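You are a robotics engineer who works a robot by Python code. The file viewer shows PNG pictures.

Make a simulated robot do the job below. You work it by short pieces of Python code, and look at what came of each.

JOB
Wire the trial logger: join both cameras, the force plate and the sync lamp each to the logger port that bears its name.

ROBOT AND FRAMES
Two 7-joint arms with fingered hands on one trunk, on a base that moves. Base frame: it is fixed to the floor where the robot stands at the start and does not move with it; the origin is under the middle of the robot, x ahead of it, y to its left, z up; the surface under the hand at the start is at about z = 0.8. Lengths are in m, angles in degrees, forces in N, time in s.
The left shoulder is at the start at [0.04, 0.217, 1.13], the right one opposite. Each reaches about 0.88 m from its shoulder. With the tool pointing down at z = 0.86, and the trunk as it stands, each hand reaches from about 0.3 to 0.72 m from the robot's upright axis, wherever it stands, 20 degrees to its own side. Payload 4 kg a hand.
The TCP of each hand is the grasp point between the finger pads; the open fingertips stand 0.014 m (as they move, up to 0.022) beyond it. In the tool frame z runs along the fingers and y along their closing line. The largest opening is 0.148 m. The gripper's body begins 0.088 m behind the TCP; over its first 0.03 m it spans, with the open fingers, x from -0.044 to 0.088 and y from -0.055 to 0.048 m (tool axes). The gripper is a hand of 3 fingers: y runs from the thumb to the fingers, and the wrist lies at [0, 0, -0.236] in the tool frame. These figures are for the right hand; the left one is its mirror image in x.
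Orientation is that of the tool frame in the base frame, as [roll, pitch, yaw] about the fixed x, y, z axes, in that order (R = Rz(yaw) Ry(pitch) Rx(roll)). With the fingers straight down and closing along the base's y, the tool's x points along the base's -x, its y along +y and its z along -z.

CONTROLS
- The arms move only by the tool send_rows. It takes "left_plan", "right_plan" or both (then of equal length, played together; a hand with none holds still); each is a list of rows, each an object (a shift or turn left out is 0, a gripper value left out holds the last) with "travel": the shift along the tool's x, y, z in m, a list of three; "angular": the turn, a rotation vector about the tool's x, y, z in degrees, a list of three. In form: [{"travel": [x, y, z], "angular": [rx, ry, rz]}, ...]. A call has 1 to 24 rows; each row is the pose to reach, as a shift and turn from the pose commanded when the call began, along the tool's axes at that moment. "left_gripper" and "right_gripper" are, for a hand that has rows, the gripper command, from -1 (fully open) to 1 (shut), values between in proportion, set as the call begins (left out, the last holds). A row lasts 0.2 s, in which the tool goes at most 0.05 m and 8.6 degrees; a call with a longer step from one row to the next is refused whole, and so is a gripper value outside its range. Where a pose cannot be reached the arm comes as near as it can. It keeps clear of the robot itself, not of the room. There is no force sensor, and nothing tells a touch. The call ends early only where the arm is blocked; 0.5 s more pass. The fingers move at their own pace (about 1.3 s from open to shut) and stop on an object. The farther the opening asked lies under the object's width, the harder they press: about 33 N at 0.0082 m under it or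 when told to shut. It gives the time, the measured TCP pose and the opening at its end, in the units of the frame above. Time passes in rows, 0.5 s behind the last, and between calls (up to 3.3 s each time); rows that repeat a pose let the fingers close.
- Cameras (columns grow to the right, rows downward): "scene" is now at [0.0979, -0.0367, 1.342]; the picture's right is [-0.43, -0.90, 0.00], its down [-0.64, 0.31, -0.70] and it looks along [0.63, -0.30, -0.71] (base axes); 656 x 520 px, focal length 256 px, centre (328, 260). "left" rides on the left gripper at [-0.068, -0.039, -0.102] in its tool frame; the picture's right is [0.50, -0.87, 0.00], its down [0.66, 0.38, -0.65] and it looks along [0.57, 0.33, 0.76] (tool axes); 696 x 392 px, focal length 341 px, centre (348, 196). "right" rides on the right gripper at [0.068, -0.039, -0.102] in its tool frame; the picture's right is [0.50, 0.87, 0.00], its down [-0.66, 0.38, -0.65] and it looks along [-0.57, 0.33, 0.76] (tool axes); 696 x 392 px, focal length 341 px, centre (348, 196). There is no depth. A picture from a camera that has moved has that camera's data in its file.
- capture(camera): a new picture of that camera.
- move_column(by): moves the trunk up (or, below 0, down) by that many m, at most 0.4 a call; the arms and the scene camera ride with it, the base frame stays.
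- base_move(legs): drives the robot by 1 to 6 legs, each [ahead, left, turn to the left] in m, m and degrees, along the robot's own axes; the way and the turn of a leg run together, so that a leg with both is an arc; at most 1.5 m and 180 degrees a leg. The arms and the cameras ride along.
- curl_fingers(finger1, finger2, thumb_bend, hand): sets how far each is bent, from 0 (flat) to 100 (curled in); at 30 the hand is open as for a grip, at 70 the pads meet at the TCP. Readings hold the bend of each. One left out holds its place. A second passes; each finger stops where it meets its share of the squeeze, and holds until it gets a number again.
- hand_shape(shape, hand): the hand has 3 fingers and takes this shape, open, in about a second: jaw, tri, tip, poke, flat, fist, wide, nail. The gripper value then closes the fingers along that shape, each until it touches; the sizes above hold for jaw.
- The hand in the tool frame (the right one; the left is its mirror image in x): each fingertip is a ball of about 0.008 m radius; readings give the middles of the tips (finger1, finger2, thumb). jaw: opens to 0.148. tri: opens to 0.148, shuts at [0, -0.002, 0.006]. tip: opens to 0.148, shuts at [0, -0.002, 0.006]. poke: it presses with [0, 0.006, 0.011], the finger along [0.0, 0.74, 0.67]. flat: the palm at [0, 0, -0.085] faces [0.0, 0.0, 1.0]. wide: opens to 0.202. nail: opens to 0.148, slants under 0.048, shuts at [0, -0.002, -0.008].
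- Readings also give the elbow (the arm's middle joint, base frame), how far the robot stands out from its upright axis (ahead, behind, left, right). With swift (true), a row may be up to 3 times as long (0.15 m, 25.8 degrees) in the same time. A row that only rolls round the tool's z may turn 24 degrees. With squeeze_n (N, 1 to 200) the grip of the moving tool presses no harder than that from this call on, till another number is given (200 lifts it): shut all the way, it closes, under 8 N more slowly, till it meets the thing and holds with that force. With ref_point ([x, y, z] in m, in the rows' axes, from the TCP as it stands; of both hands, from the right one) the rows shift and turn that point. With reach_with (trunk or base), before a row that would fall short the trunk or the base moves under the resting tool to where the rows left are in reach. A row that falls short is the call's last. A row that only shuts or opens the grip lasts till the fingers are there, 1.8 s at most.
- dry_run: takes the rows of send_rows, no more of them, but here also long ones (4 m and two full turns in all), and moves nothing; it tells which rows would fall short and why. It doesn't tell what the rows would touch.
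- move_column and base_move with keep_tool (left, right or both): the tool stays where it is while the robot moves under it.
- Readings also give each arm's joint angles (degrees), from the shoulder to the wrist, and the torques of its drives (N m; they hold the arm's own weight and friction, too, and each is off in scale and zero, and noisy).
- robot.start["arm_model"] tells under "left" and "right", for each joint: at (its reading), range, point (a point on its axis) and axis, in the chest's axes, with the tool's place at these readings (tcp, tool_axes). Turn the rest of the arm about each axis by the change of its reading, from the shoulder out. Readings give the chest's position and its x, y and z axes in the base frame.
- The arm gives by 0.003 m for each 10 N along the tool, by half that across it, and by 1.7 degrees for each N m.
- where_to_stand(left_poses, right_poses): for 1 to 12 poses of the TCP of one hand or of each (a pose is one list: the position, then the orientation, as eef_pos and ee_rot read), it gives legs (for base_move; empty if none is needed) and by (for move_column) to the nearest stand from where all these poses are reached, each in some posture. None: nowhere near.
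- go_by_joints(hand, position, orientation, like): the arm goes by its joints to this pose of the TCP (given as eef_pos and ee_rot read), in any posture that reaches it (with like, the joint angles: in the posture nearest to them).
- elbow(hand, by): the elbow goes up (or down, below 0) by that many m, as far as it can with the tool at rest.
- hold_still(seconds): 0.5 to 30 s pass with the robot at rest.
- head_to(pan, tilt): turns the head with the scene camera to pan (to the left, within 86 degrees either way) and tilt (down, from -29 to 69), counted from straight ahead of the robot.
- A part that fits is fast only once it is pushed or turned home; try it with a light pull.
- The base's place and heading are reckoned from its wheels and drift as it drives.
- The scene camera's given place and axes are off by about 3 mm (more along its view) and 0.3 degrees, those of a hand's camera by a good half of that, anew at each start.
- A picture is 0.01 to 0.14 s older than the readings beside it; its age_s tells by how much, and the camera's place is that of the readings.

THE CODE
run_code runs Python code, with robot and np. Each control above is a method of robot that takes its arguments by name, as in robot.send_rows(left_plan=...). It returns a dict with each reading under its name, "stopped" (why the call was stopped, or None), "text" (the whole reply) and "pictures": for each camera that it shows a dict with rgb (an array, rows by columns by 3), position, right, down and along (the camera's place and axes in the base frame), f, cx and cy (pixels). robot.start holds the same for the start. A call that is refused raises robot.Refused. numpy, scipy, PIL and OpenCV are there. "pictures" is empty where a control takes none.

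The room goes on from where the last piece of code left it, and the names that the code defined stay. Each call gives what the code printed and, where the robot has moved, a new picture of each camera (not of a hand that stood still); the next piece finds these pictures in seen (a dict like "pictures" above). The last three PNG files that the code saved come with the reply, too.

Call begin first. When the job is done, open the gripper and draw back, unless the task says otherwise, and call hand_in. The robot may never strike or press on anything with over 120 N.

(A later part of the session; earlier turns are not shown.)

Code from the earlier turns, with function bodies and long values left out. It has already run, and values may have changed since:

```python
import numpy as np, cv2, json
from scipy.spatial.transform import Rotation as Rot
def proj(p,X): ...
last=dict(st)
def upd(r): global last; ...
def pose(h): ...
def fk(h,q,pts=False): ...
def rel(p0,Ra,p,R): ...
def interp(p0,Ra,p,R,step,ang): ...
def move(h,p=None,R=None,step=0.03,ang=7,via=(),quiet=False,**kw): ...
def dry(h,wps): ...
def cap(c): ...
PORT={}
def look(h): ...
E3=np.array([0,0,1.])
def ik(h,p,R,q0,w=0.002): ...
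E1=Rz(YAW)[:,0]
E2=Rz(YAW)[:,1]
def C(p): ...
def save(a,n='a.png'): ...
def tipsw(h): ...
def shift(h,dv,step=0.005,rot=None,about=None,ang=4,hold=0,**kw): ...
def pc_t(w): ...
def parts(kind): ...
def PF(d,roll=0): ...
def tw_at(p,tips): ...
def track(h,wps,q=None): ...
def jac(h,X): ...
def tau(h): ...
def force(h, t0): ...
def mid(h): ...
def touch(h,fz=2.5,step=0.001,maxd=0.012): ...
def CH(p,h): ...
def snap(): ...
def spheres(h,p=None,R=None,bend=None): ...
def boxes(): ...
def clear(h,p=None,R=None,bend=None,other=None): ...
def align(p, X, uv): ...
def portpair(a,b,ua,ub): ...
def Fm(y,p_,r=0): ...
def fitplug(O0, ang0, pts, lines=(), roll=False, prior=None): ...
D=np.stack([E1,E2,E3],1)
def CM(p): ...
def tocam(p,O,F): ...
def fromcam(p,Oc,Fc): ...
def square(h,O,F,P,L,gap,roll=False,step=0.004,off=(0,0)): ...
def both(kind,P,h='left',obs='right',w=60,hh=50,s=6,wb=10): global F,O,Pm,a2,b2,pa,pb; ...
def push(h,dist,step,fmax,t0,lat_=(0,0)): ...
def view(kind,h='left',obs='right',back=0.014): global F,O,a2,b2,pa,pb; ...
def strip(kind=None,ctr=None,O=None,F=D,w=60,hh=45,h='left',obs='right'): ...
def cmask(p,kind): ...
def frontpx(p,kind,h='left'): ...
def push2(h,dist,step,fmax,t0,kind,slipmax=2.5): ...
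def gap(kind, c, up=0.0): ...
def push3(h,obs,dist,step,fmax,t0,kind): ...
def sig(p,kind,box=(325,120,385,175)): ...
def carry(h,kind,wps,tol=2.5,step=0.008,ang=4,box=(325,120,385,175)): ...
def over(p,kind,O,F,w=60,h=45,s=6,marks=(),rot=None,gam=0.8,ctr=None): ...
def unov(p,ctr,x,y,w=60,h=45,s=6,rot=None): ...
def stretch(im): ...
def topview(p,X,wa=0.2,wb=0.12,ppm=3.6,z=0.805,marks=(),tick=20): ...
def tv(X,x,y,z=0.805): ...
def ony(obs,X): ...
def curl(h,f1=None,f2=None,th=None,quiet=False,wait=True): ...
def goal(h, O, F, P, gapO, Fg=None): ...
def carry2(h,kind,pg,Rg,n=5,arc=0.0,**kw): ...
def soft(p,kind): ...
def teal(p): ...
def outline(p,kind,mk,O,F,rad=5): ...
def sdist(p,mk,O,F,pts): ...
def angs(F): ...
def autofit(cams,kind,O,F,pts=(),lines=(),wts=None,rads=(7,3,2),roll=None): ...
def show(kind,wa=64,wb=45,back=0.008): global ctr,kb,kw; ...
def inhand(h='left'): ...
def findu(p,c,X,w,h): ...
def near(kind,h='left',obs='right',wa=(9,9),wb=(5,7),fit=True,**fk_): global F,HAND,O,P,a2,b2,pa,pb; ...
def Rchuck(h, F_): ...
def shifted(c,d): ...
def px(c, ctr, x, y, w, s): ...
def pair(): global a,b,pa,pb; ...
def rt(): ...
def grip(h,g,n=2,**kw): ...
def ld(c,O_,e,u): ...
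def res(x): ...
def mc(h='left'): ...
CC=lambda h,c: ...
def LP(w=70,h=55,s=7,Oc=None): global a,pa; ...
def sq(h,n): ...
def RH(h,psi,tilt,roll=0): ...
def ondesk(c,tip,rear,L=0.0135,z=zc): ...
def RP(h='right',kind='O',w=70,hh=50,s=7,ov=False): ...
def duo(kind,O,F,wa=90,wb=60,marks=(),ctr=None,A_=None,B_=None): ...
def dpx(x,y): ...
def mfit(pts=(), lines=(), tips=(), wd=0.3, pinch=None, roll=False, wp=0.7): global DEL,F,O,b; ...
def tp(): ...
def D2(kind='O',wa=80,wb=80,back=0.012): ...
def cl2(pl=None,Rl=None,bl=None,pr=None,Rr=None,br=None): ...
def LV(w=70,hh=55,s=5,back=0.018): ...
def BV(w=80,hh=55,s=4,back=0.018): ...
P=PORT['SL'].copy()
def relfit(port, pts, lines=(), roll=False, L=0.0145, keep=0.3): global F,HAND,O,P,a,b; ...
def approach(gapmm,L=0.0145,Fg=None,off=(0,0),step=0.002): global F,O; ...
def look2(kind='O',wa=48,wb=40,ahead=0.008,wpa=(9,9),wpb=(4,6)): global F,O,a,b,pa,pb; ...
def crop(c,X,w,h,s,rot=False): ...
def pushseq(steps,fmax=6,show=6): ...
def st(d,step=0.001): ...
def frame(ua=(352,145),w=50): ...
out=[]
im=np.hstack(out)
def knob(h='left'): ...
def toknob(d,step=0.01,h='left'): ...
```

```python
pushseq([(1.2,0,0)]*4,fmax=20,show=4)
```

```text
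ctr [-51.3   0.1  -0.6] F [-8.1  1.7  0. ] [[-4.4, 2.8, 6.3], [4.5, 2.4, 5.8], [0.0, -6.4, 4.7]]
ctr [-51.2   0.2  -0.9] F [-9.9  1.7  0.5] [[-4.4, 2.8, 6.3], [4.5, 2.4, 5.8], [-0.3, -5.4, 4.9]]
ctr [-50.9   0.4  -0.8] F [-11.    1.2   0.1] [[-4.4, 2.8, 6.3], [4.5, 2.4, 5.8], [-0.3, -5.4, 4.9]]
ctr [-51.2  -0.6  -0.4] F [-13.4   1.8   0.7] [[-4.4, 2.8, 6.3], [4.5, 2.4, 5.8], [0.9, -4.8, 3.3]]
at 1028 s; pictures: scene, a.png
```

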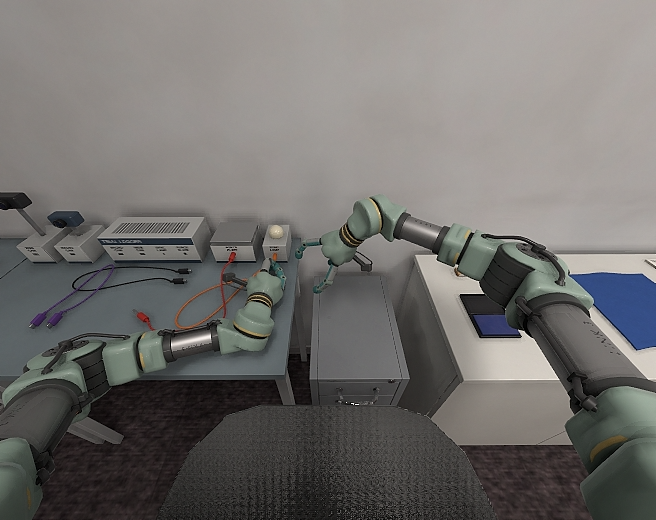

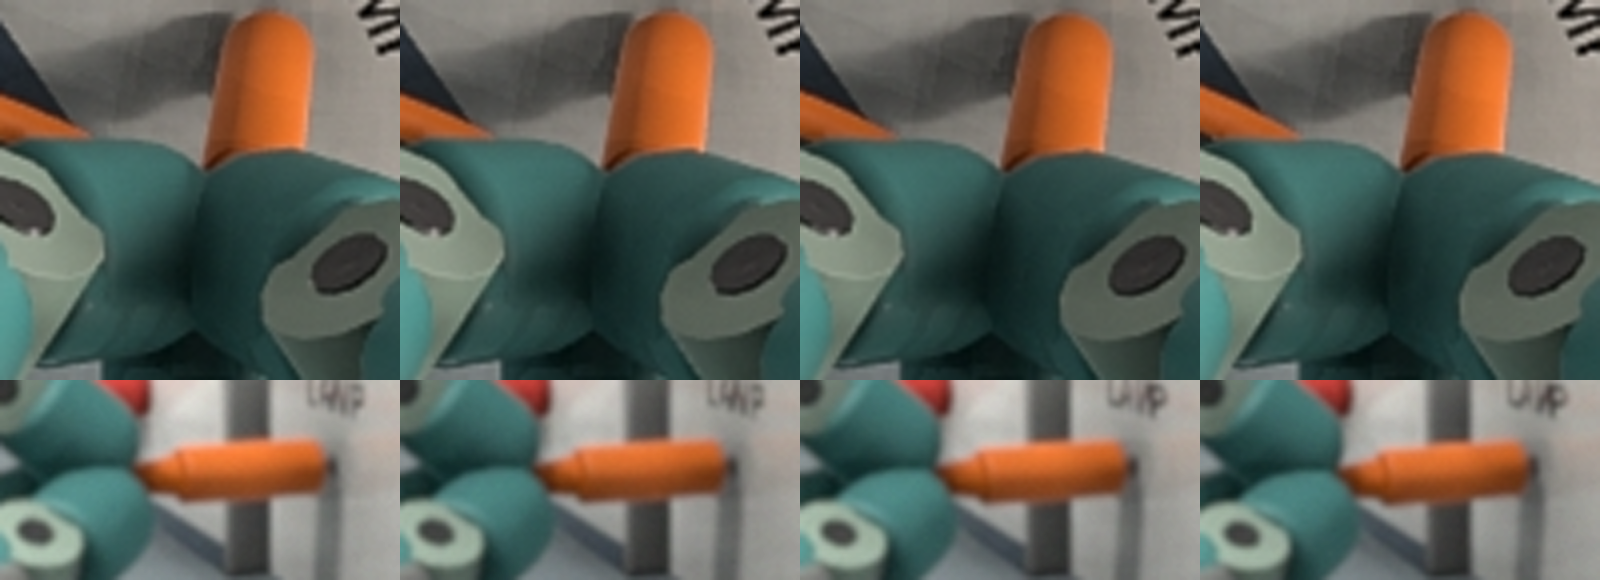

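```python
pushseq([(0,0,1.2),(0.5,0,1.2),(1.2,0,0),(1.2,0,0)],fmax=24,show=4)
```

```text
ctr [-51.1  -0.6  -0.3] F [-13.8   1.6   0.3] [[-4.4, 2.8, 6.3], [4.5, 2.4, 5.8], [0.9, -4.8, 3.3]]
ctr [-51.3  -0.6  -0.8] F [-11.7   1.6  -1.4] [[-4.4, 2.8, 6.3], [4.5, 2.4, 5.8], [0.9, -4.8, 3.3]]
ctr [-51.2  -0.7  -0.5] F [-17.6   2.6  -0.3] [[-4.4, 2.8, 6.3], [4.5, 2.4, 5.8], [0.9, -4.8, 3.3]]
ctr [-51.   -1.   -0.4] F [-18.4   2.6  -0.3] [[-4.4, 2.8, 6.3], [4.5, 2.4, 5.8], [0.9, -4.8, 3.3]]
at 1029 s; pictures: scene, a.png
```

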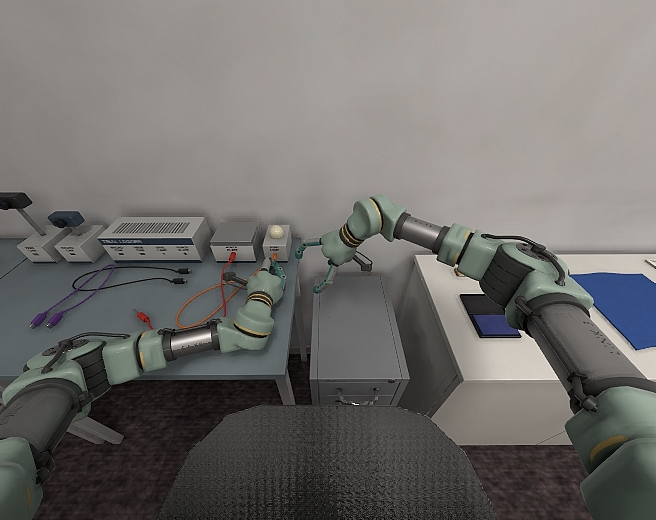

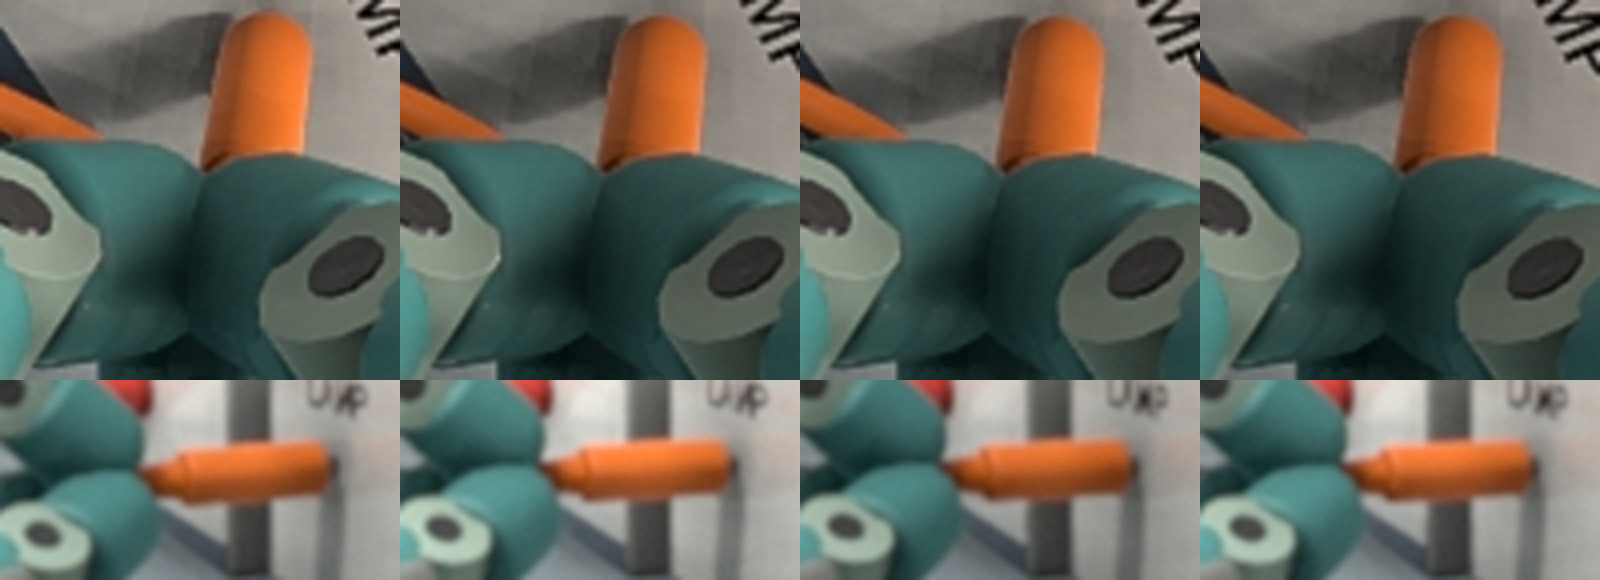

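```python
r1=cap('right')['rgb'].copy();l1=cap('left')['rgb'].copy()
ims=[];st((-4,0,-1),step=0.002);st((-6,0,0),step=0.002);st((-10,0,2),step=0.003)
r2=cap('right')['rgb'].copy()
def z(im,x0,y0,x1,y1,s): return cv2.resize(im[y0:y1,x0:x1],None,fx=s,fy=s,interpolation=cv2.INTER_CUBIC)
save(np.vstack([z(i,165,145,405,245,5)[::-1,::-1] for i in (r1,r2)]),'b.png');save(np.hstack(ims))
```

```text
[[-50.5, 4.3, -3.8], [-51.0, -4.6, -3.3], [-52.1, -0.9, 4.2]] [-8.1  1.  -1.2]
[[-52.5, 5.9, -1.4], [-52.9, -3.0, -0.9], [-54.1, 0.6, 6.6]] [-2.3  0.8 -1.1]
[[-63.8, 4.9, -0.3], [-64.3, -3.9, 0.2], [-65.5, -0.3, 7.8]] [0.2 0.4 0.1]
at 1033 s; pictures: scene, left, b.png, a.png
```

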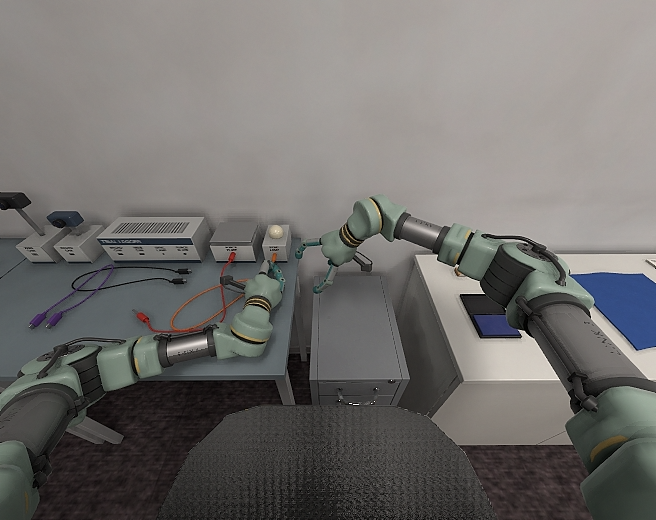

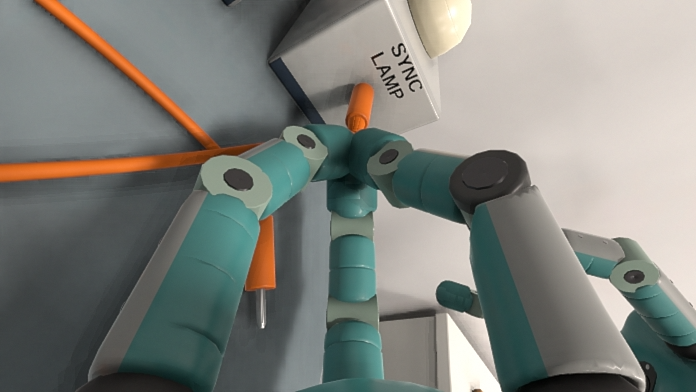

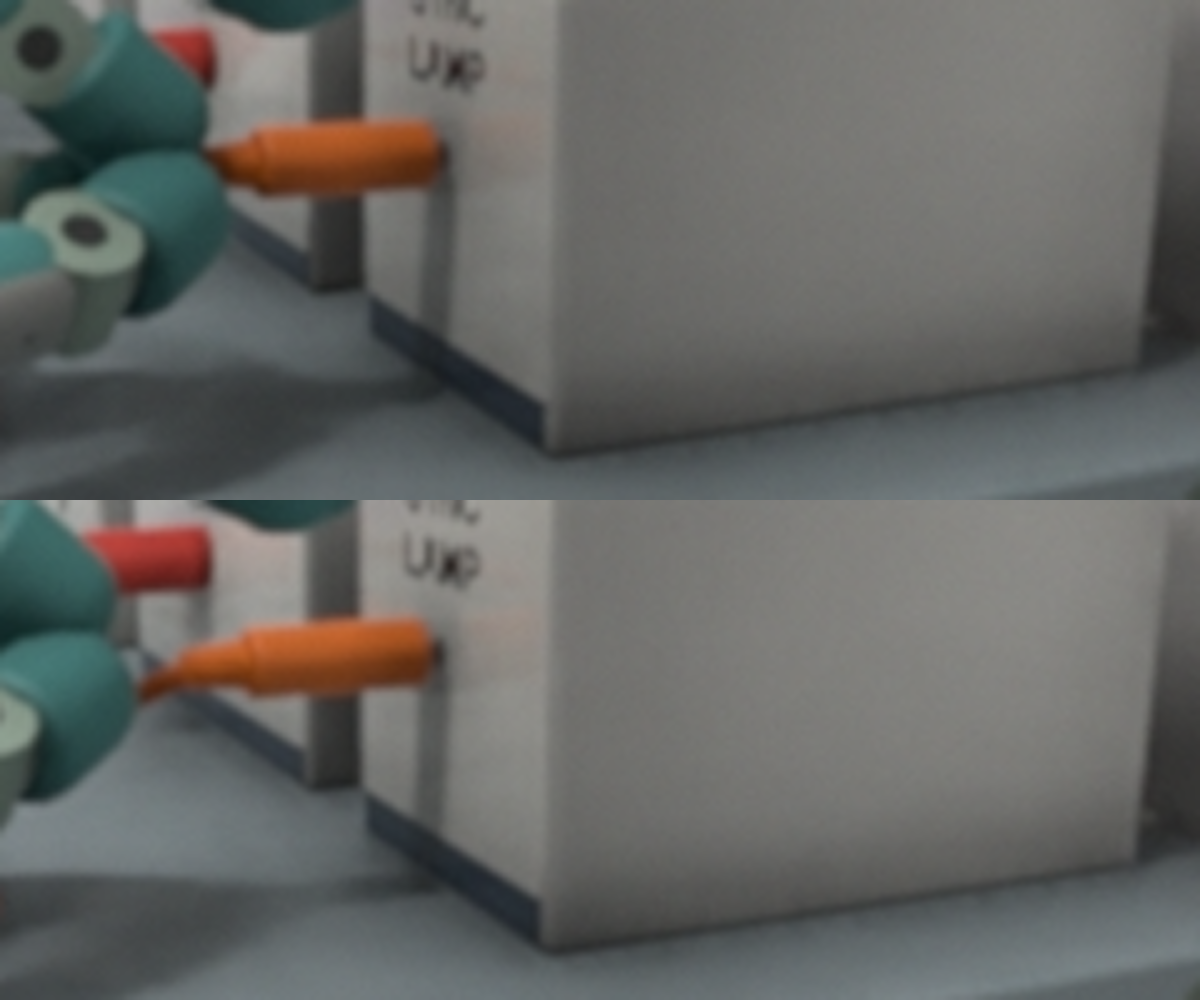

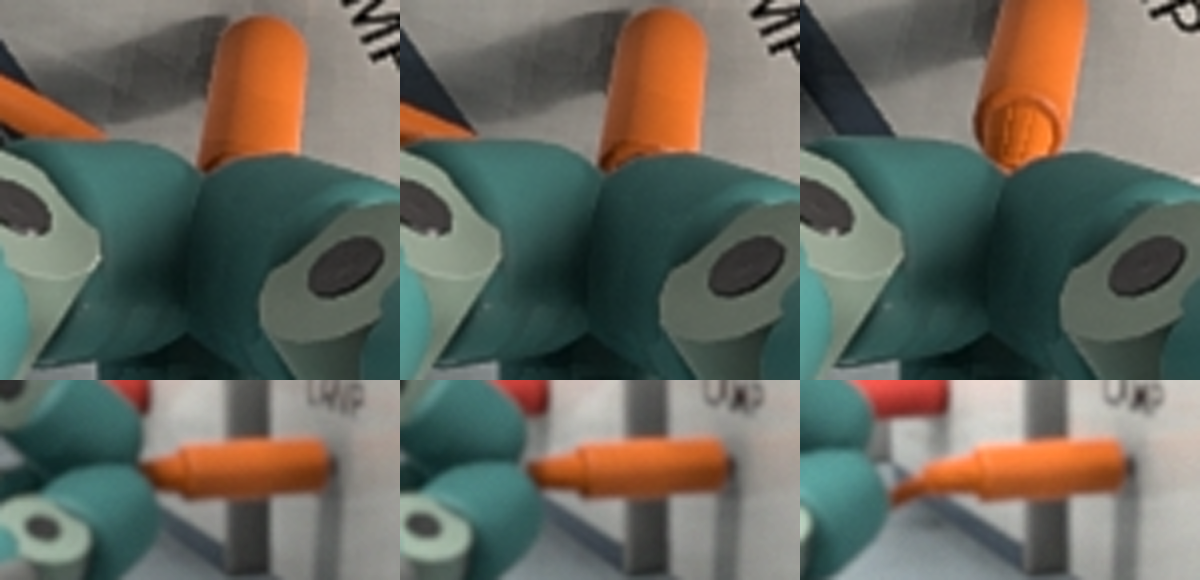

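```python
CAMT={'left':(np.array([-0.068,-0.039,-0.102]),np.array([[0.5,-0.866,0],[0.657,0.38,-0.651],[0.564,0.326,0.759]]).T),
      'right':(np.array([0.068,-0.039,-0.102]),np.array([[0.5,0.866,0],[-0.657,0.38,-0.651],[-0.564,0.326,0.759]]).T)}
def orth(M): U,_,V=np.linalg.svd(M);return U@V
def viewplan(h,T,v,d,bend=None,n=4000,mincl=12,seed=0,maxrot=60,top=4,extra=None):
    rng=np.random.default_rng(seed);c,M=CAMT[h];M=orth(M);p0,Ra=pose(h);v=np.array(v,float);v/=np.linalg.norm(v);cp=T+d*v;res=[]
    for k in range(n):
        R=Rot.from_rotvec(rng.normal(size=3)*np.radians(maxrot)/2).as_matrix()@Ra
        x=(R@M).T@(-v)
        if x[2]<0.3: continue
        u=np.array([348,196])+341*x[:2]/x[2]
        if not(60<u[0]<636 and 40<u[1]<350): continue
        p=cp-R@c;S=spheres(h,p,R,bend)[:12]
        t=np.clip((S[:,:3]-cp)@(-v),0,d);occ=(np.linalg.norm(S[:,:3]-cp+np.outer(t,v),axis=1)-0.012).min()
        if occ<0.012: continue
        cl=clear(h,p,R,bend)
        if min(cl.values())<mincl: continue
        if extra is not None and not extra(p,R): continue
        res.append((np.degrees(np.linalg.norm(Rot.from_matrix(R@Ra.T).as_rotvec())),p,R,u,cl))
    res.sort(key=lambda r:r[0])
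    for r_ in res[:top]: print(round(r_[0]),np.round(r_[1],3),np.round(r_[3]),r_[4])
    return res[:top]
for d in (0.10,0.12,0.14):
    print(d);vp=viewplan('right',P-0.002*E1,-E2+0.25*E3,d,bend=(71,71,71),maxrot=70)
```

```text
0.1
0.12
0.14
54 [ 0.602 -0.6    0.896] [128.  65.] {'desk': 44, 'SL': 12, 'other': 16}
58 [ 0.625 -0.598  0.914] [132.  44.] {'desk': 42, 'SL': 13, 'other': 39}
58 [ 0.601 -0.602  0.906] [92. 54.] {'desk': 43, 'SL': 15, 'other': 23}
62 [ 0.607 -0.603  0.915] [73. 62.] {'desk': 42, 'SL': 15, 'other': 31}
at 1033 s; pictures: none, as the robot has not moved
```

```python
shift('left',D@np.array([-0.015,0.0,0.03]),step=0.008);shift('left',D@np.array([-0.02,0.04,0.05]),step=0.015)
for d in (0.11,0.13,0.15):
    for v in (E3+0.3*E2,E3+1.0*E2):
        print(d,v);vp=viewplan('left',P-0.002*E1,v,d,bend=(71,71,71),maxrot=90,n=3000,top=2)
```

```text
0.11 [0.0267 0.2988 1.    ]
64 [ 0.624 -0.624  0.847] [214.  82.] {'desk': 31, 'SL': 15, 'other': 19}
66 [ 0.621 -0.627  0.85 ] [189.  95.] {'desk': 34, 'SL': 15, 'other': 14}
0.11 [0.0889 0.996  1.    ]
61 [ 0.631 -0.621  0.875] [197.  79.] {'desk': 46, 'SL': 12, 'other': 14}
62 [ 0.627 -0.602  0.844] [294.  91.] {'desk': 22, 'SL': 13, 'other': 43}
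0.13 [0.0267 0.2988 1.    ]
64 [ 0.624 -0.618  0.866] [214.  82.] {'desk': 50, 'SL': 15, 'other': 21}
66 [ 0.622 -0.621  0.869] [189.  95.] {'desk': 53, 'SL': 15, 'other': 19}
0.13 [0.0889 0.996  1.    ]
60 [ 0.649 -0.616  0.911] [125.  70.] {'desk': 75, 'SL': 15, 'other': 30}
60 [ 0.63  -0.584  0.852] [322.  92.] {'desk': 32, 'SL': 12, 'other': 57}
0.15 [0.0267 0.2988 1.    ]
64 [ 0.625 -0.612  0.885] [214.  82.] {'desk': 69, 'SL': 19, 'other': 24}
65 [ 0.632 -0.586  0.868] [321.  96.] {'desk': 52, 'SL': 12, 'other': 49}
0.15 [0.0889 0.996  1.    ]
57 [ 0.651 -0.602  0.922] [128. 101.] {'desk': 85, 'bulb': 16, 'other': 45}
60 [ 0.651 -0.602  0.925] [125.  70.] {'desk': 89, 'bulb': 18, 'other': 47}
at 1035 s; pictures: scene, left
```

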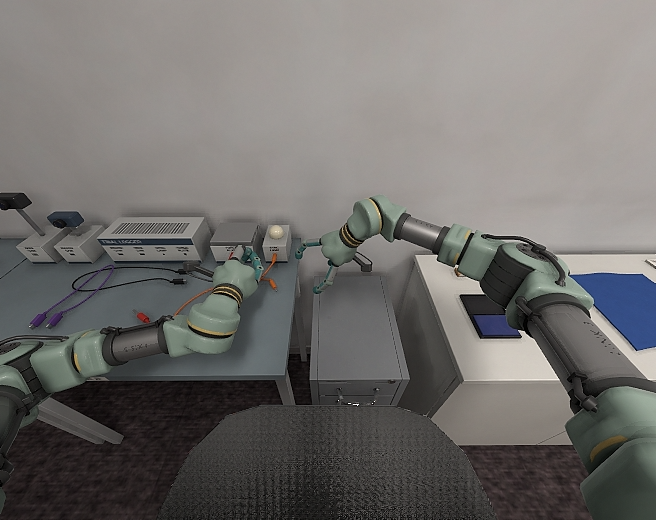

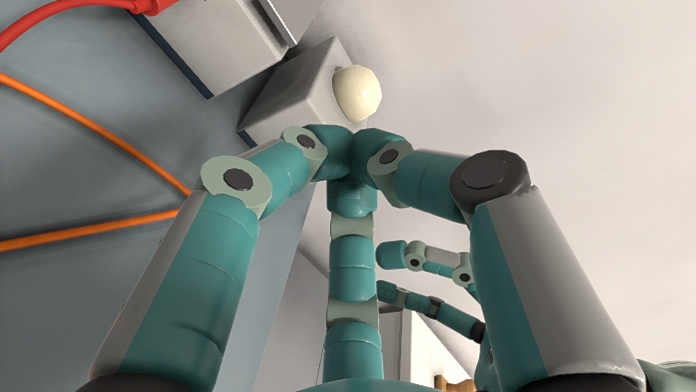

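```python
def plugcl(h,p,R,bend=None,ports=('SL','FP')):
    S=spheres(h,p,R,bend);m=1
    for n in ports:
        q=PORT[n];t=np.clip((S[:,:3]-q)@(-E1),0,0.06);m=min(m,(np.linalg.norm(S[:,:3]-q+np.outer(t,E1),axis=1)-S[:,3]-0.008).min())
    return m
shift('right',-E2*0.05,step=0.015)
vp=viewplan('left',P-0.002*E1,E3+0.3*E2,0.13,bend=(71,71,71),maxrot=90,n=3000,top=2,extra=lambda p,R:plugcl('left',p,R)>0.012)
pv,Rv=vp[0][1:3]
dry('left',[(pv+np.array([-0.03,0.02,0.08]),Rv),(pv,Rv)])
def pathcl(h,wps,bend=None,n=8):
    a_,b_=pose(h);m={}
    for p,R in wps:
        for pp,RR in interp(a_,b_,np.array(p),R,0.01,5):
            for k,v in clear(h,pp,RR,bend).items(): m[k]=min(m.get(k,999),v)
        a_,b_=np.array(p),R
    return m
print(pathcl('left',[(pv+np.array([-0.03,0.02,0.08]),Rv),(pv,Rv)]))
```

```text
60 [ 0.625 -0.639  0.885] [118.  77.] {'desk': 65, 'SL': 16, 'other': 47}
62 [ 0.623 -0.642  0.89 ] [81. 96.] {'desk': 69, 'SL': 18, 'other': 45}
every row is in reach
left fingertips at the last pose, as now bent (base frame): [[0.63, -0.637, 0.877], [0.622, -0.643, 0.879], [0.629, -0.642, 0.885]]
{'desk': 65, 'FP': 99, 'other': 47, 'SL': 16, 'bulb': 53}
at 1037 s; pictures: scene, right
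```

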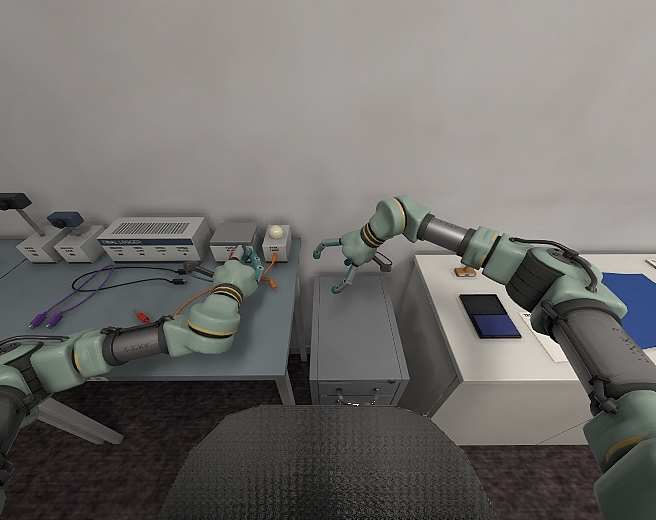

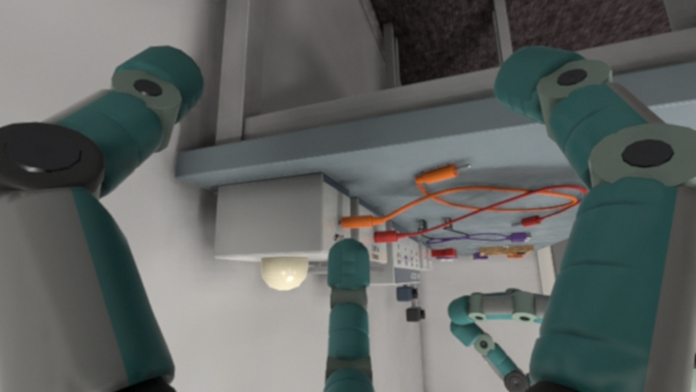

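```python
move('left',pv,Rv,via=[(pv+np.array([-0.03,0.02,0.08]),Rv)],step=0.02)
pa=look('left');a=C(pa);print((np.array(a['position'])-P)@D*1e3)
save(crop(a,P-E1*0.015,70,60,7),'b.png')
```

```text
left at [ 0.6262 -0.6377  0.8837] err mm [ 1.1  0.8 -1.2] deg [-0.1 -0.   0.3] q [47.1, 17.6, -18.4, 81.6, 90.2, -95.2, -171.8]
[ -3.7422  39.7384 123.7593]
at 1041 s; pictures: scene, left, b.png
```

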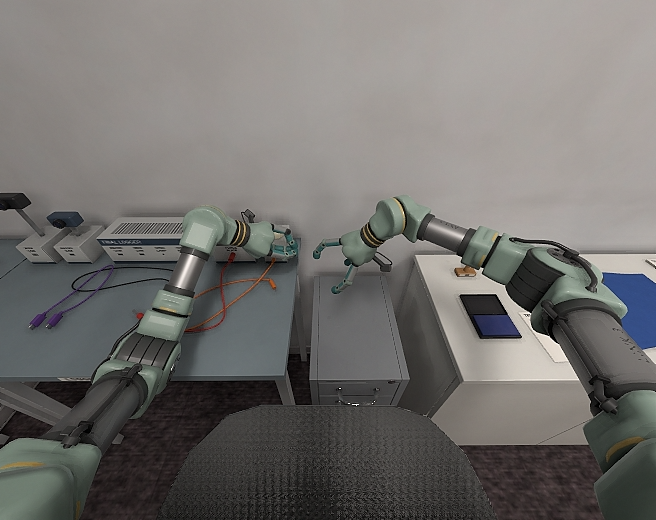

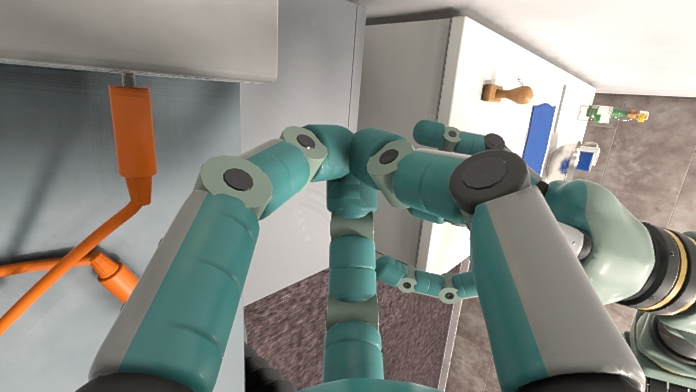

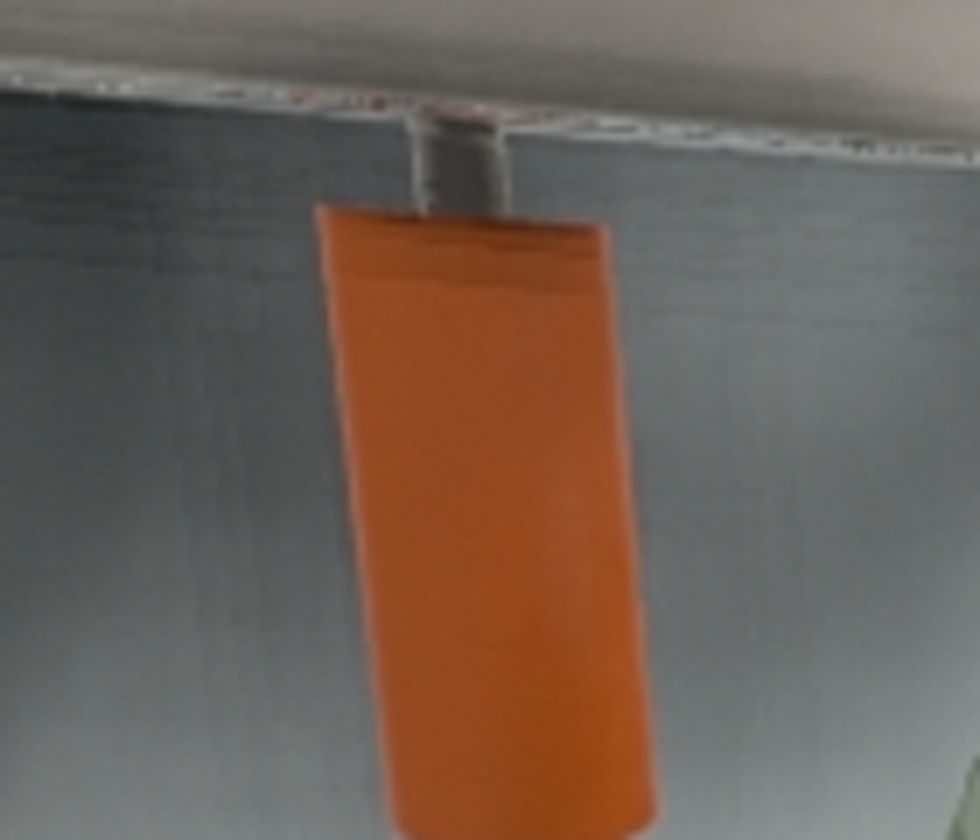

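```python
p2=pv+(PORT['FP']-PORT['SL'])+np.array([0,0,0.012])
print(pathcl('left',[(pv+[0,0,0.02],Rv),(p2+[0,0,0.01],Rv),(p2,Rv)]))
move('left',p2,Rv,via=[(pv+[0,0,0.02],Rv),(p2+[0,0,0.01],Rv)],step=0.02)
pa=look('left');a=C(pa);print((np.array(a['position'])-PORT['FP'])@D*1e3)
save(crop(a,PORT['FP']-E1*0.015,70,60,7),'b.png')
```

```text
{'desk': 71, 'SL': 17, 'other': 48, 'FP': 15}
left at [ 0.6341 -0.5127  0.907 ] err mm [-2.6  1.7  9.6] deg [-0.1  0.3 -0.2] q [54.5, 0.5, 34.2, 75.7, 90.6, -152.2, -171.3]
[ -5.4115  40.0174 147.1149]
at 1044 s; pictures: scene, left, b.png
```

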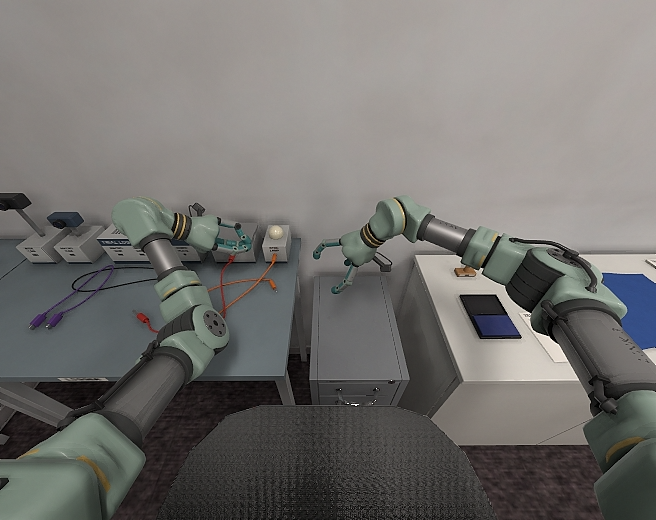

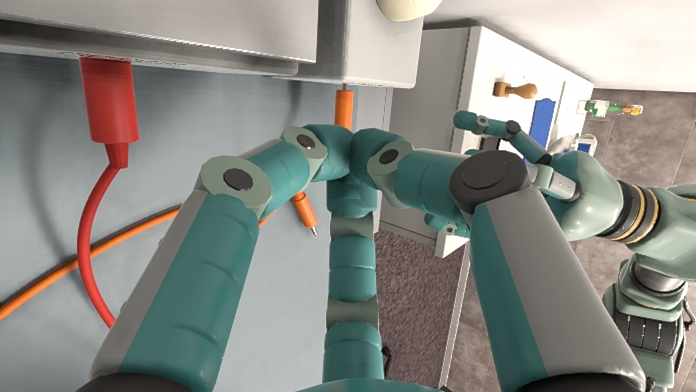

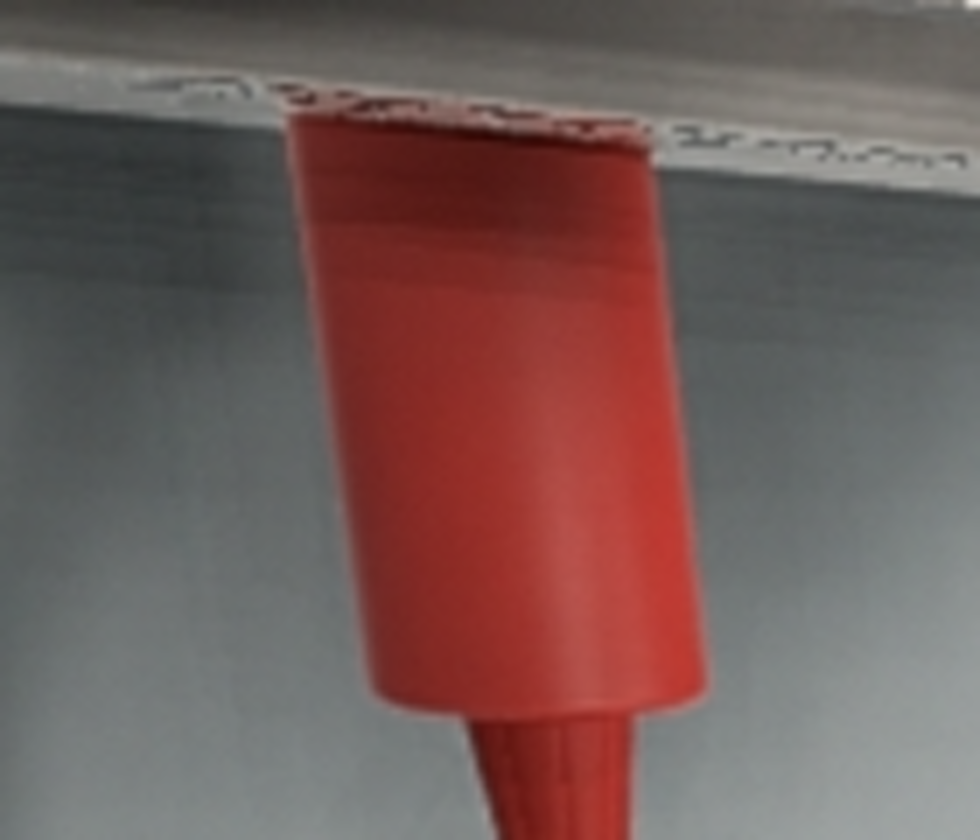

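```python
RHs=RH('left',0,10);kt=np.array(last['left_fingertips']).mean(0)
def kpose(d,R,P_=None): return (P if P_ is None else P_)+D@np.array(d)*1e-3-R@kt
w=[(pv+np.array([-0.03,0.02,0.08]),Rv),(kpose((-100,40,80),RHs),RHs),(kpose((-85,0.5,25),RHs),RHs)]
print(pathcl('left',w));dry('left',w)
move('left',w[-1][0],RHs,via=w[:-1],step=0.02)
shift('right',E2*0.05+E1*0.02,step=0.015)
pb=look('right');b=C(pb);print(clear('right'))
```

```text
{'desk': 38, 'FP': 26, 'other': 87, 'bulb': 57, 'SL': 77}
left hand would fall short: row 2 (row 2: the arm would meet the robot's body; short by 0.043 m and 26.0 degrees; another posture of the arm reaches the last pose; with reach_with the robot looks for a place from which the rows are in reach)
left fingertips at the last pose, as now bent (base frame): [[0.577, -0.57, 0.862], [0.576, -0.58, 0.862], [0.576, -0.575, 0.87]]
left at [ 0.5737 -0.5693  0.9389] err mm [ 1.2  4.5 72.7] deg [  2.4  12.5 -20.6] q [26.5, -5.5, 9.7, 123.3, 54.1, -105.5, -166.5]
{'desk': 16, 'SL': 50, 'other': 83}
at 1049 s; pictures: scene, right, left
```

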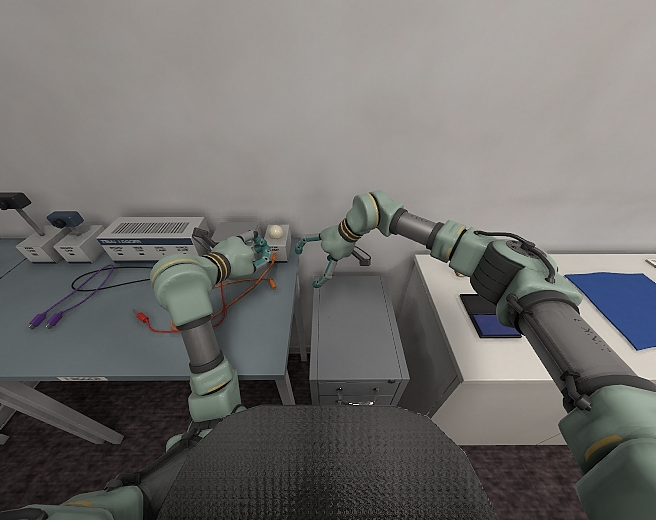

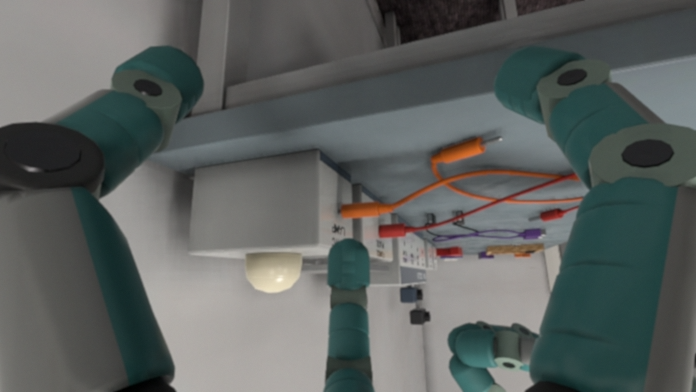

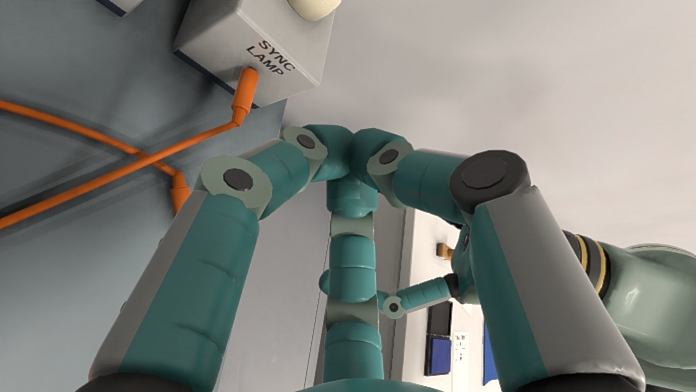

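```python
print(last['left_elbow'],last['left_joint torques'])
r=upd(robot.elbow(hand='left',by=0.12));print(r['left_elbow'],r['left_joint angles'],r['stopped'],r['text'][:200])
def dryok(h,wps):
    p0,Ra=pose(h)
    r=robot.dry_run(**{h+'_plan':[rel(p0,Ra,np.array(p,float),R) for p,R in wps]});ok='every row is in reach' in r['text']
    if not ok: print(r['text'])
    return ok
print(dryok('left',w[1:]))
```

```text
[0.2028, -0.509, 0.8131] [13.0, -0.77, -1.12, 4.46, 0.32, 0.65, 0.01]
[0.2028, -0.509, 0.8131] [26.5, -5.5, 9.8, 123.3, 54.2, -105.6, -166.4] None time: 1049.7
left_eef_pos: [0.5736, -0.5691, 0.939]
left_ee_rot: [-112.6, -1.0, -115.8]
left_grip_width: 0.0
left_shape: tri
left_bend: [71.0, 71.0, 72.0]
left_fingertips: [[-0.0044, 0.0028, 0.0063], 
left hand would fall short: row 1, 2 (row 1: the arm would meet the robot's body; short by 0.042 m and 24.0 degrees; another posture of the arm reaches the last pose; with reach_with the robot looks for a place from which the rows are in reach)
left fingertips at the last pose, as now bent (base frame): [[0.578, -0.568, 0.861], [0.577, -0.578, 0.861], [0.577, -0.573, 0.87]]
False
at 1050 s; pictures: scene
```

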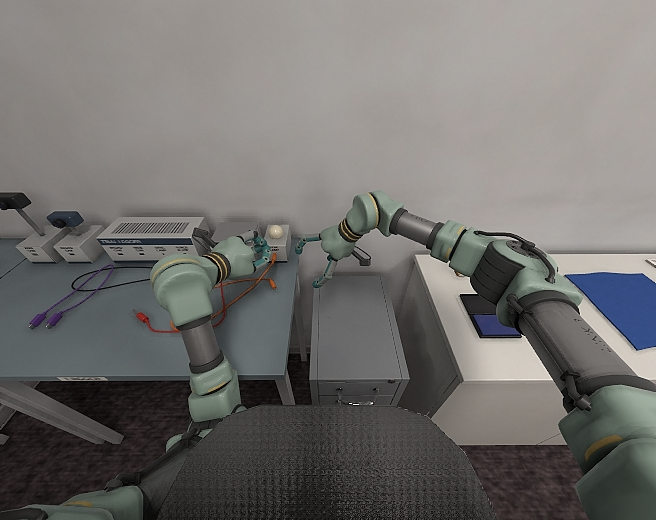

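```python
qlike=np.array([53.8,44.4,-76.8,125.5,10.6,-93.4,-67.9]);q0=np.array(last['left_joint angles'])
pt=kpose((-100,40,130),RHs)
q1,e,m=ik('left',pt,RHs,qlike);print(np.round(q1),e,m)
for t in np.linspace(0,1,9):
    p_,R_,J_=fk('left',q0+(q1-q0)*t,True);print(np.round(p_,3),clear('left',p_,R_),'elbow',np.round(J_[3],3),'wrist',np.round(J_[5],3))
```

```text
[ 45.  43. -57. 130.  17. -94. -83.] 0.00013711932432161037 13.56962443886988
[ 0.57  -0.567  0.943] {'desk': 122, 'SL': 103, 'other': 87} elbow [ 0.205 -0.509  0.813] wrist [ 0.375 -0.471  1.032]
[ 0.577 -0.569  0.966] {'desk': 145, 'bulb': 106, 'other': 91} elbow [ 0.222 -0.477  0.82 ] wrist [ 0.375 -0.486  1.054]
[ 0.58  -0.572  0.983] {'desk': 162, 'bulb': 112, 'other': 93} elbow [ 0.236 -0.444  0.83 ] wrist [ 0.372 -0.502  1.068]
[ 0.581 -0.574  0.995] {'desk': 173, 'bulb': 119, 'other': 95} elbow [ 0.248 -0.412  0.843] wrist [ 0.367 -0.516  1.073]
[ 0.58  -0.574  1.001] {'desk': 178, 'bulb': 123, 'other': 97} elbow [ 0.256 -0.379  0.858] wrist [ 0.36  -0.527  1.071]
[ 0.577 -0.571  1.   ] {'desk': 176, 'bulb': 126, 'other': 99} elbow [ 0.262 -0.347  0.875] wrist [ 0.353 -0.532  1.062]
[ 0.573 -0.563  0.995] {'desk': 169, 'bulb': 126, 'other': 103} elbow [ 0.263 -0.315  0.893] wrist [ 0.346 -0.532  1.049]
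[ 0.568 -0.551  0.985] {'desk': 158, 'bulb': 125, 'other': 109} elbow [ 0.261 -0.284  0.913] wrist [ 0.338 -0.526  1.031]
[ 0.561 -0.533  0.971] {'desk': 143, 'FP': 124, 'other': 120} elbow [ 0.255 -0.255  0.935] wrist [ 0.33  -0.513  1.012]
at 1050 s; pictures: none, as the robot has not moved
```

```python
def rpy(R): return list(Rot.from_matrix(R).as_euler('xyz',degrees=True))
upd(robot.move_column(by=0.07))
r=upd(robot.go_by_joints(hand='left',position=list(pt+[0,0,0.07]),orientation=rpy(RHs),like=[50,43,-70,128,13,-94,-73]));print(r['stopped'],r['left_joint angles'],r['left_elbow'])
upd(robot.move_column(by=-0.07));print(last['left_elbow'],last['left_eef_pos'],last['right_eef_pos'],last['chest position'])
w=[(kpose((-100,20,80),RHs),RHs),(kpose((-85,0.5,25),RHs),RHs),(kpose((-72,0.5,4),RHs),RHs),(kpose((-64,0.5,-1.0),RHs),RHs)]
print(pathcl('left',w))
if dryok('left',w):
    move('left',w[1][0],RHs,via=w[:1],step=0.02);move('left',w[3][0],RHs,via=w[2:3],step=0.004)
    pb=look('right');b=C(pb);t0=tau('left');save(frame())
```

```text
None [51.0, 45.3, -65.2, 131.4, 18.5, -96.7, -76.0] [0.2639, -0.2428, 1.0303]
[0.2645, -0.2459, 0.965] [0.5609, -0.5323, 0.9727] [0.5985, -0.7012, 0.8541] [-0.0363, -0.6748, 1.1257]
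{'desk': 12, 'FP': 107, 'other': 68, 'SL': 56}
left at [ 0.5722 -0.5743  0.8648] err mm [-0.3 -0.5 -1.4] deg [0.3 0.1 0.1] q [44.0, 37.2, -73.5, 116.5, -0.6, -88.3, -70.8]
left at [ 0.594  -0.5765  0.841 ] err mm [ 0.6 -0.8  0.8] deg [ 0.1 -0.3 -0.4] q [44.5, 36.1, -75.3, 109.1, -5.5, -81.4, -68.9]
at 1060 s; pictures: scene, left, a.png
```

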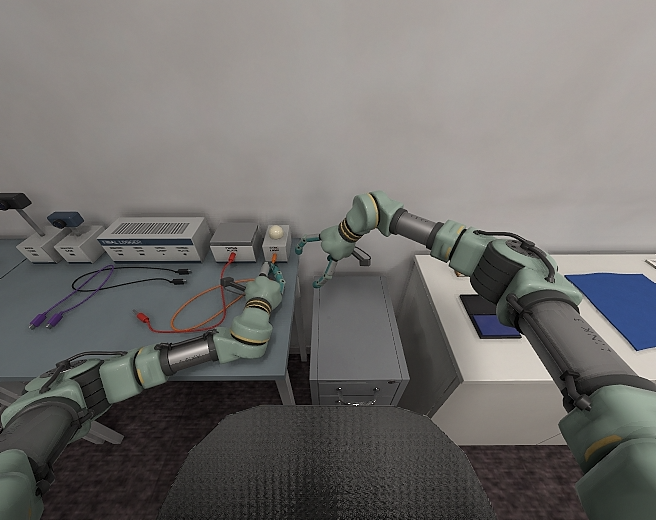

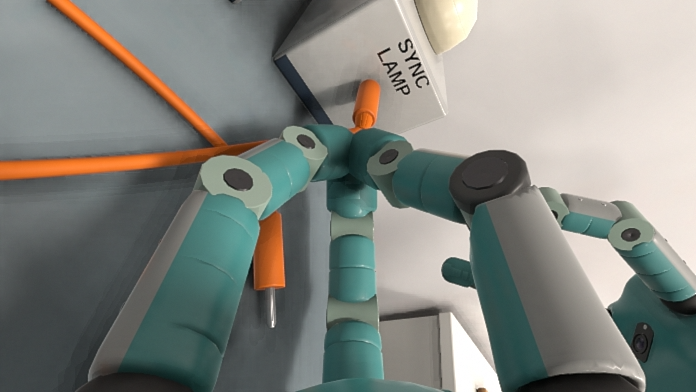

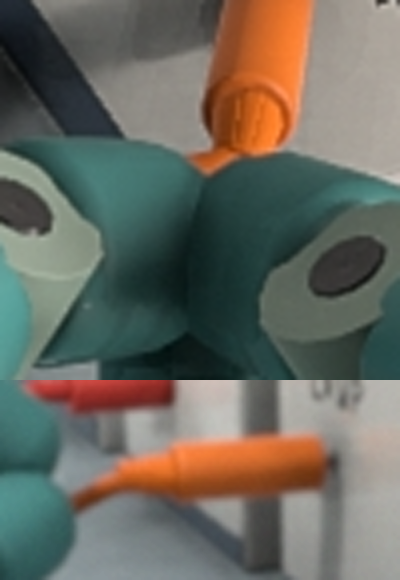

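```python
pushseq([(4,0,0),(3,0,0),(2,0,0.5),(2,0,0.5),(2,0,0.5),(2,0,0)],fmax=14,show=4)
```

```text
ctr [-59.8   0.2  -1.4] F [-1.2 -0.   0.8] [[-4.4, 2.8, 6.3], [4.5, 2.4, 5.8], [0.9, -4.8, 3.3]]
ctr [-57.    0.2   0.2] F [-2.3  0.3 -0.1] [[-4.4, 2.8, 6.3], [4.5, 2.4, 5.8], [0.9, -4.8, 3.3]]
ctr [-55.1  -0.    0.2] F [-6.1  1.  -0.1] [[-4.4, 2.8, 6.3], [4.5, 2.4, 5.8], [0.9, -4.8, 3.3]]
ctr [-53.7  -0.    0.1] F [-5.   1.3 -0.2] [[-4.4, 2.8, 6.3], [4.5, 2.4, 5.8], [0.9, -4.8, 3.3]]
ctr [-51.4   0.5   0.2] F [-6.1  1.5 -0.3] [[-4.4, 2.8, 6.3], [4.5, 2.4, 5.8], [0.9, -4.8, 3.3]]
ctr [-51.4   0.1  -0.4] F [-8.1  1.6 -0.1] [[-4.4, 2.8, 6.3], [4.5, 2.4, 5.8], [0.9, -4.8, 3.3]]
at 1064 s; pictures: scene, left, a.png
```

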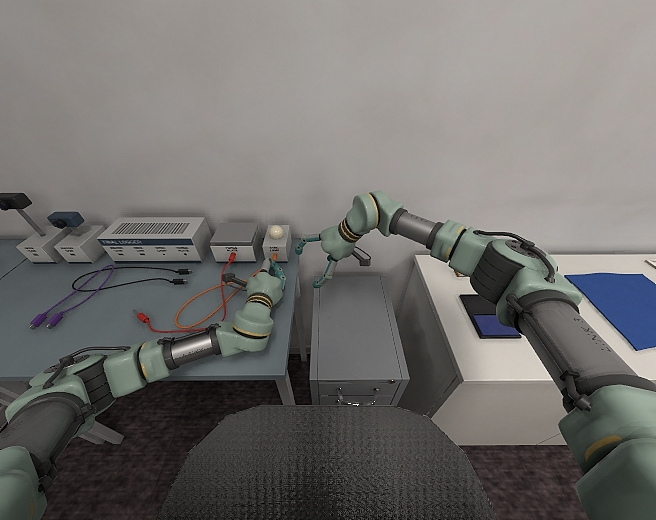

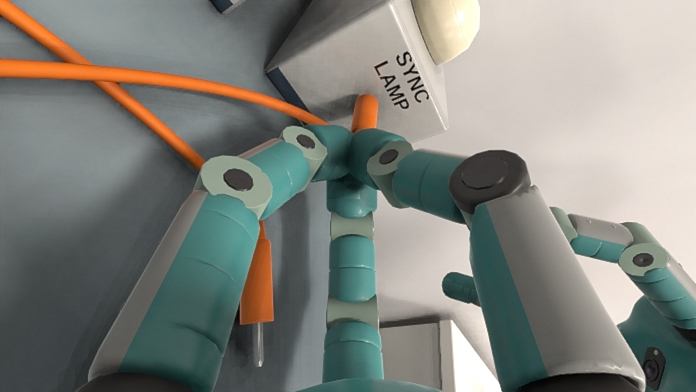

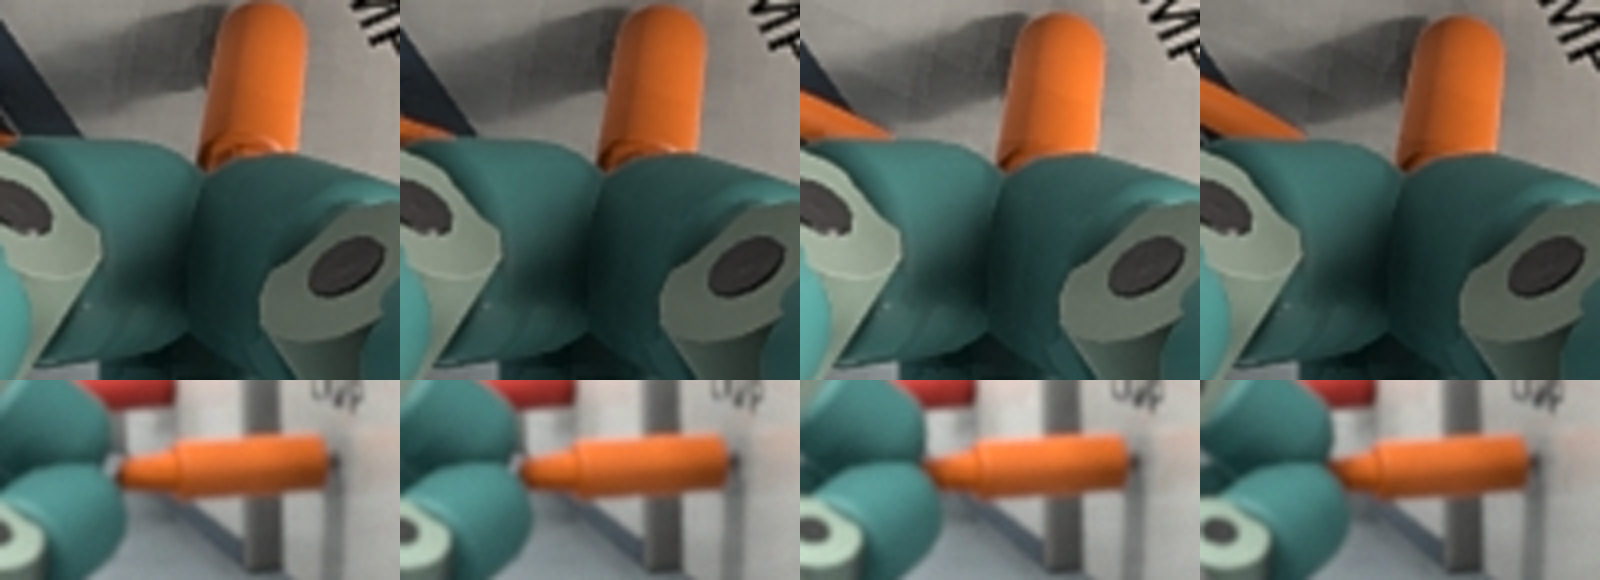

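```python
def frame(ua=(352,145),w=50):
    l=cap('left')['rgb'];r=dict(b);r['rgb']=cap('right')['rgb']
    A=cv2.resize(l[ua[1]-55:ua[1]+40,ua[0]-w:ua[0]+w],None,fx=4,fy=4,interpolation=cv2.INTER_CUBIC)
    B=crop(r,P-E1*0.028,w,25,4,True);B=np.ascontiguousarray(np.clip(B*1.35,0,255).astype(np.uint8))
    u=np.round(proj(r,P-E1*0.028))
    for dz in (-0.009,0.009):
        q=[(np.array([w,25])-(proj(r,P-E1*s+E3*dz+AX0)-u)-0.5)*4 for s in (0,0.045)]
        cv2.line(B,tuple(np.round(q[0]).astype(int)),tuple(np.round(q[1]).astype(int)),(255,255,0),1)
    return np.vstack([A,B])
AX0=np.array([0,0,0.003])
pushseq([(2,0,0),(0,0,2),(0,2,0),(0,-4,0),(0,2,0),(1.5,0,0)],fmax=22,show=4)
```

```text
ctr [-51.2  -0.3  -0.7] F [-11.6   1.5  -0.1] [[-4.4, 2.8, 6.3], [4.5, 2.4, 5.8], [0.9, -4.8, 3.3]]
ctr [-50.1   0.3  -0. ] F [-11.8   1.4  -1.4] [[-4.4, 2.8, 6.3], [4.5, 2.4, 5.8], [0.9, -4.8, 3.3]]
ctr [-50.2   0.4   2.1] F [-10.    0.5  -2.1] [[-4.4, 2.8, 6.3], [4.5, 2.4, 5.8], [0.9, -4.8, 3.3]]
ctr [-49.7   0.2   0.9] F [-11.3   1.7  -1.3] [[-4.4, 2.8, 6.3], [4.5, 2.4, 5.8], [0.9, -4.8, 3.3]]
ctr [-49.5   0.3   1.3] F [-12.9   1.8  -1.6] [[-4.4, 2.8, 6.3], [4.5, 2.4, 5.8], [0.9, -4.8, 3.3]]
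ctr [-49.1   0.2   1.2] F [-12.9   1.4  -1.5] [[-4.4, 2.8, 6.3], [4.5, 2.4, 5.8], [0.9, -4.8, 3.3]]
at 1068 s; pictures: scene, a.png
```

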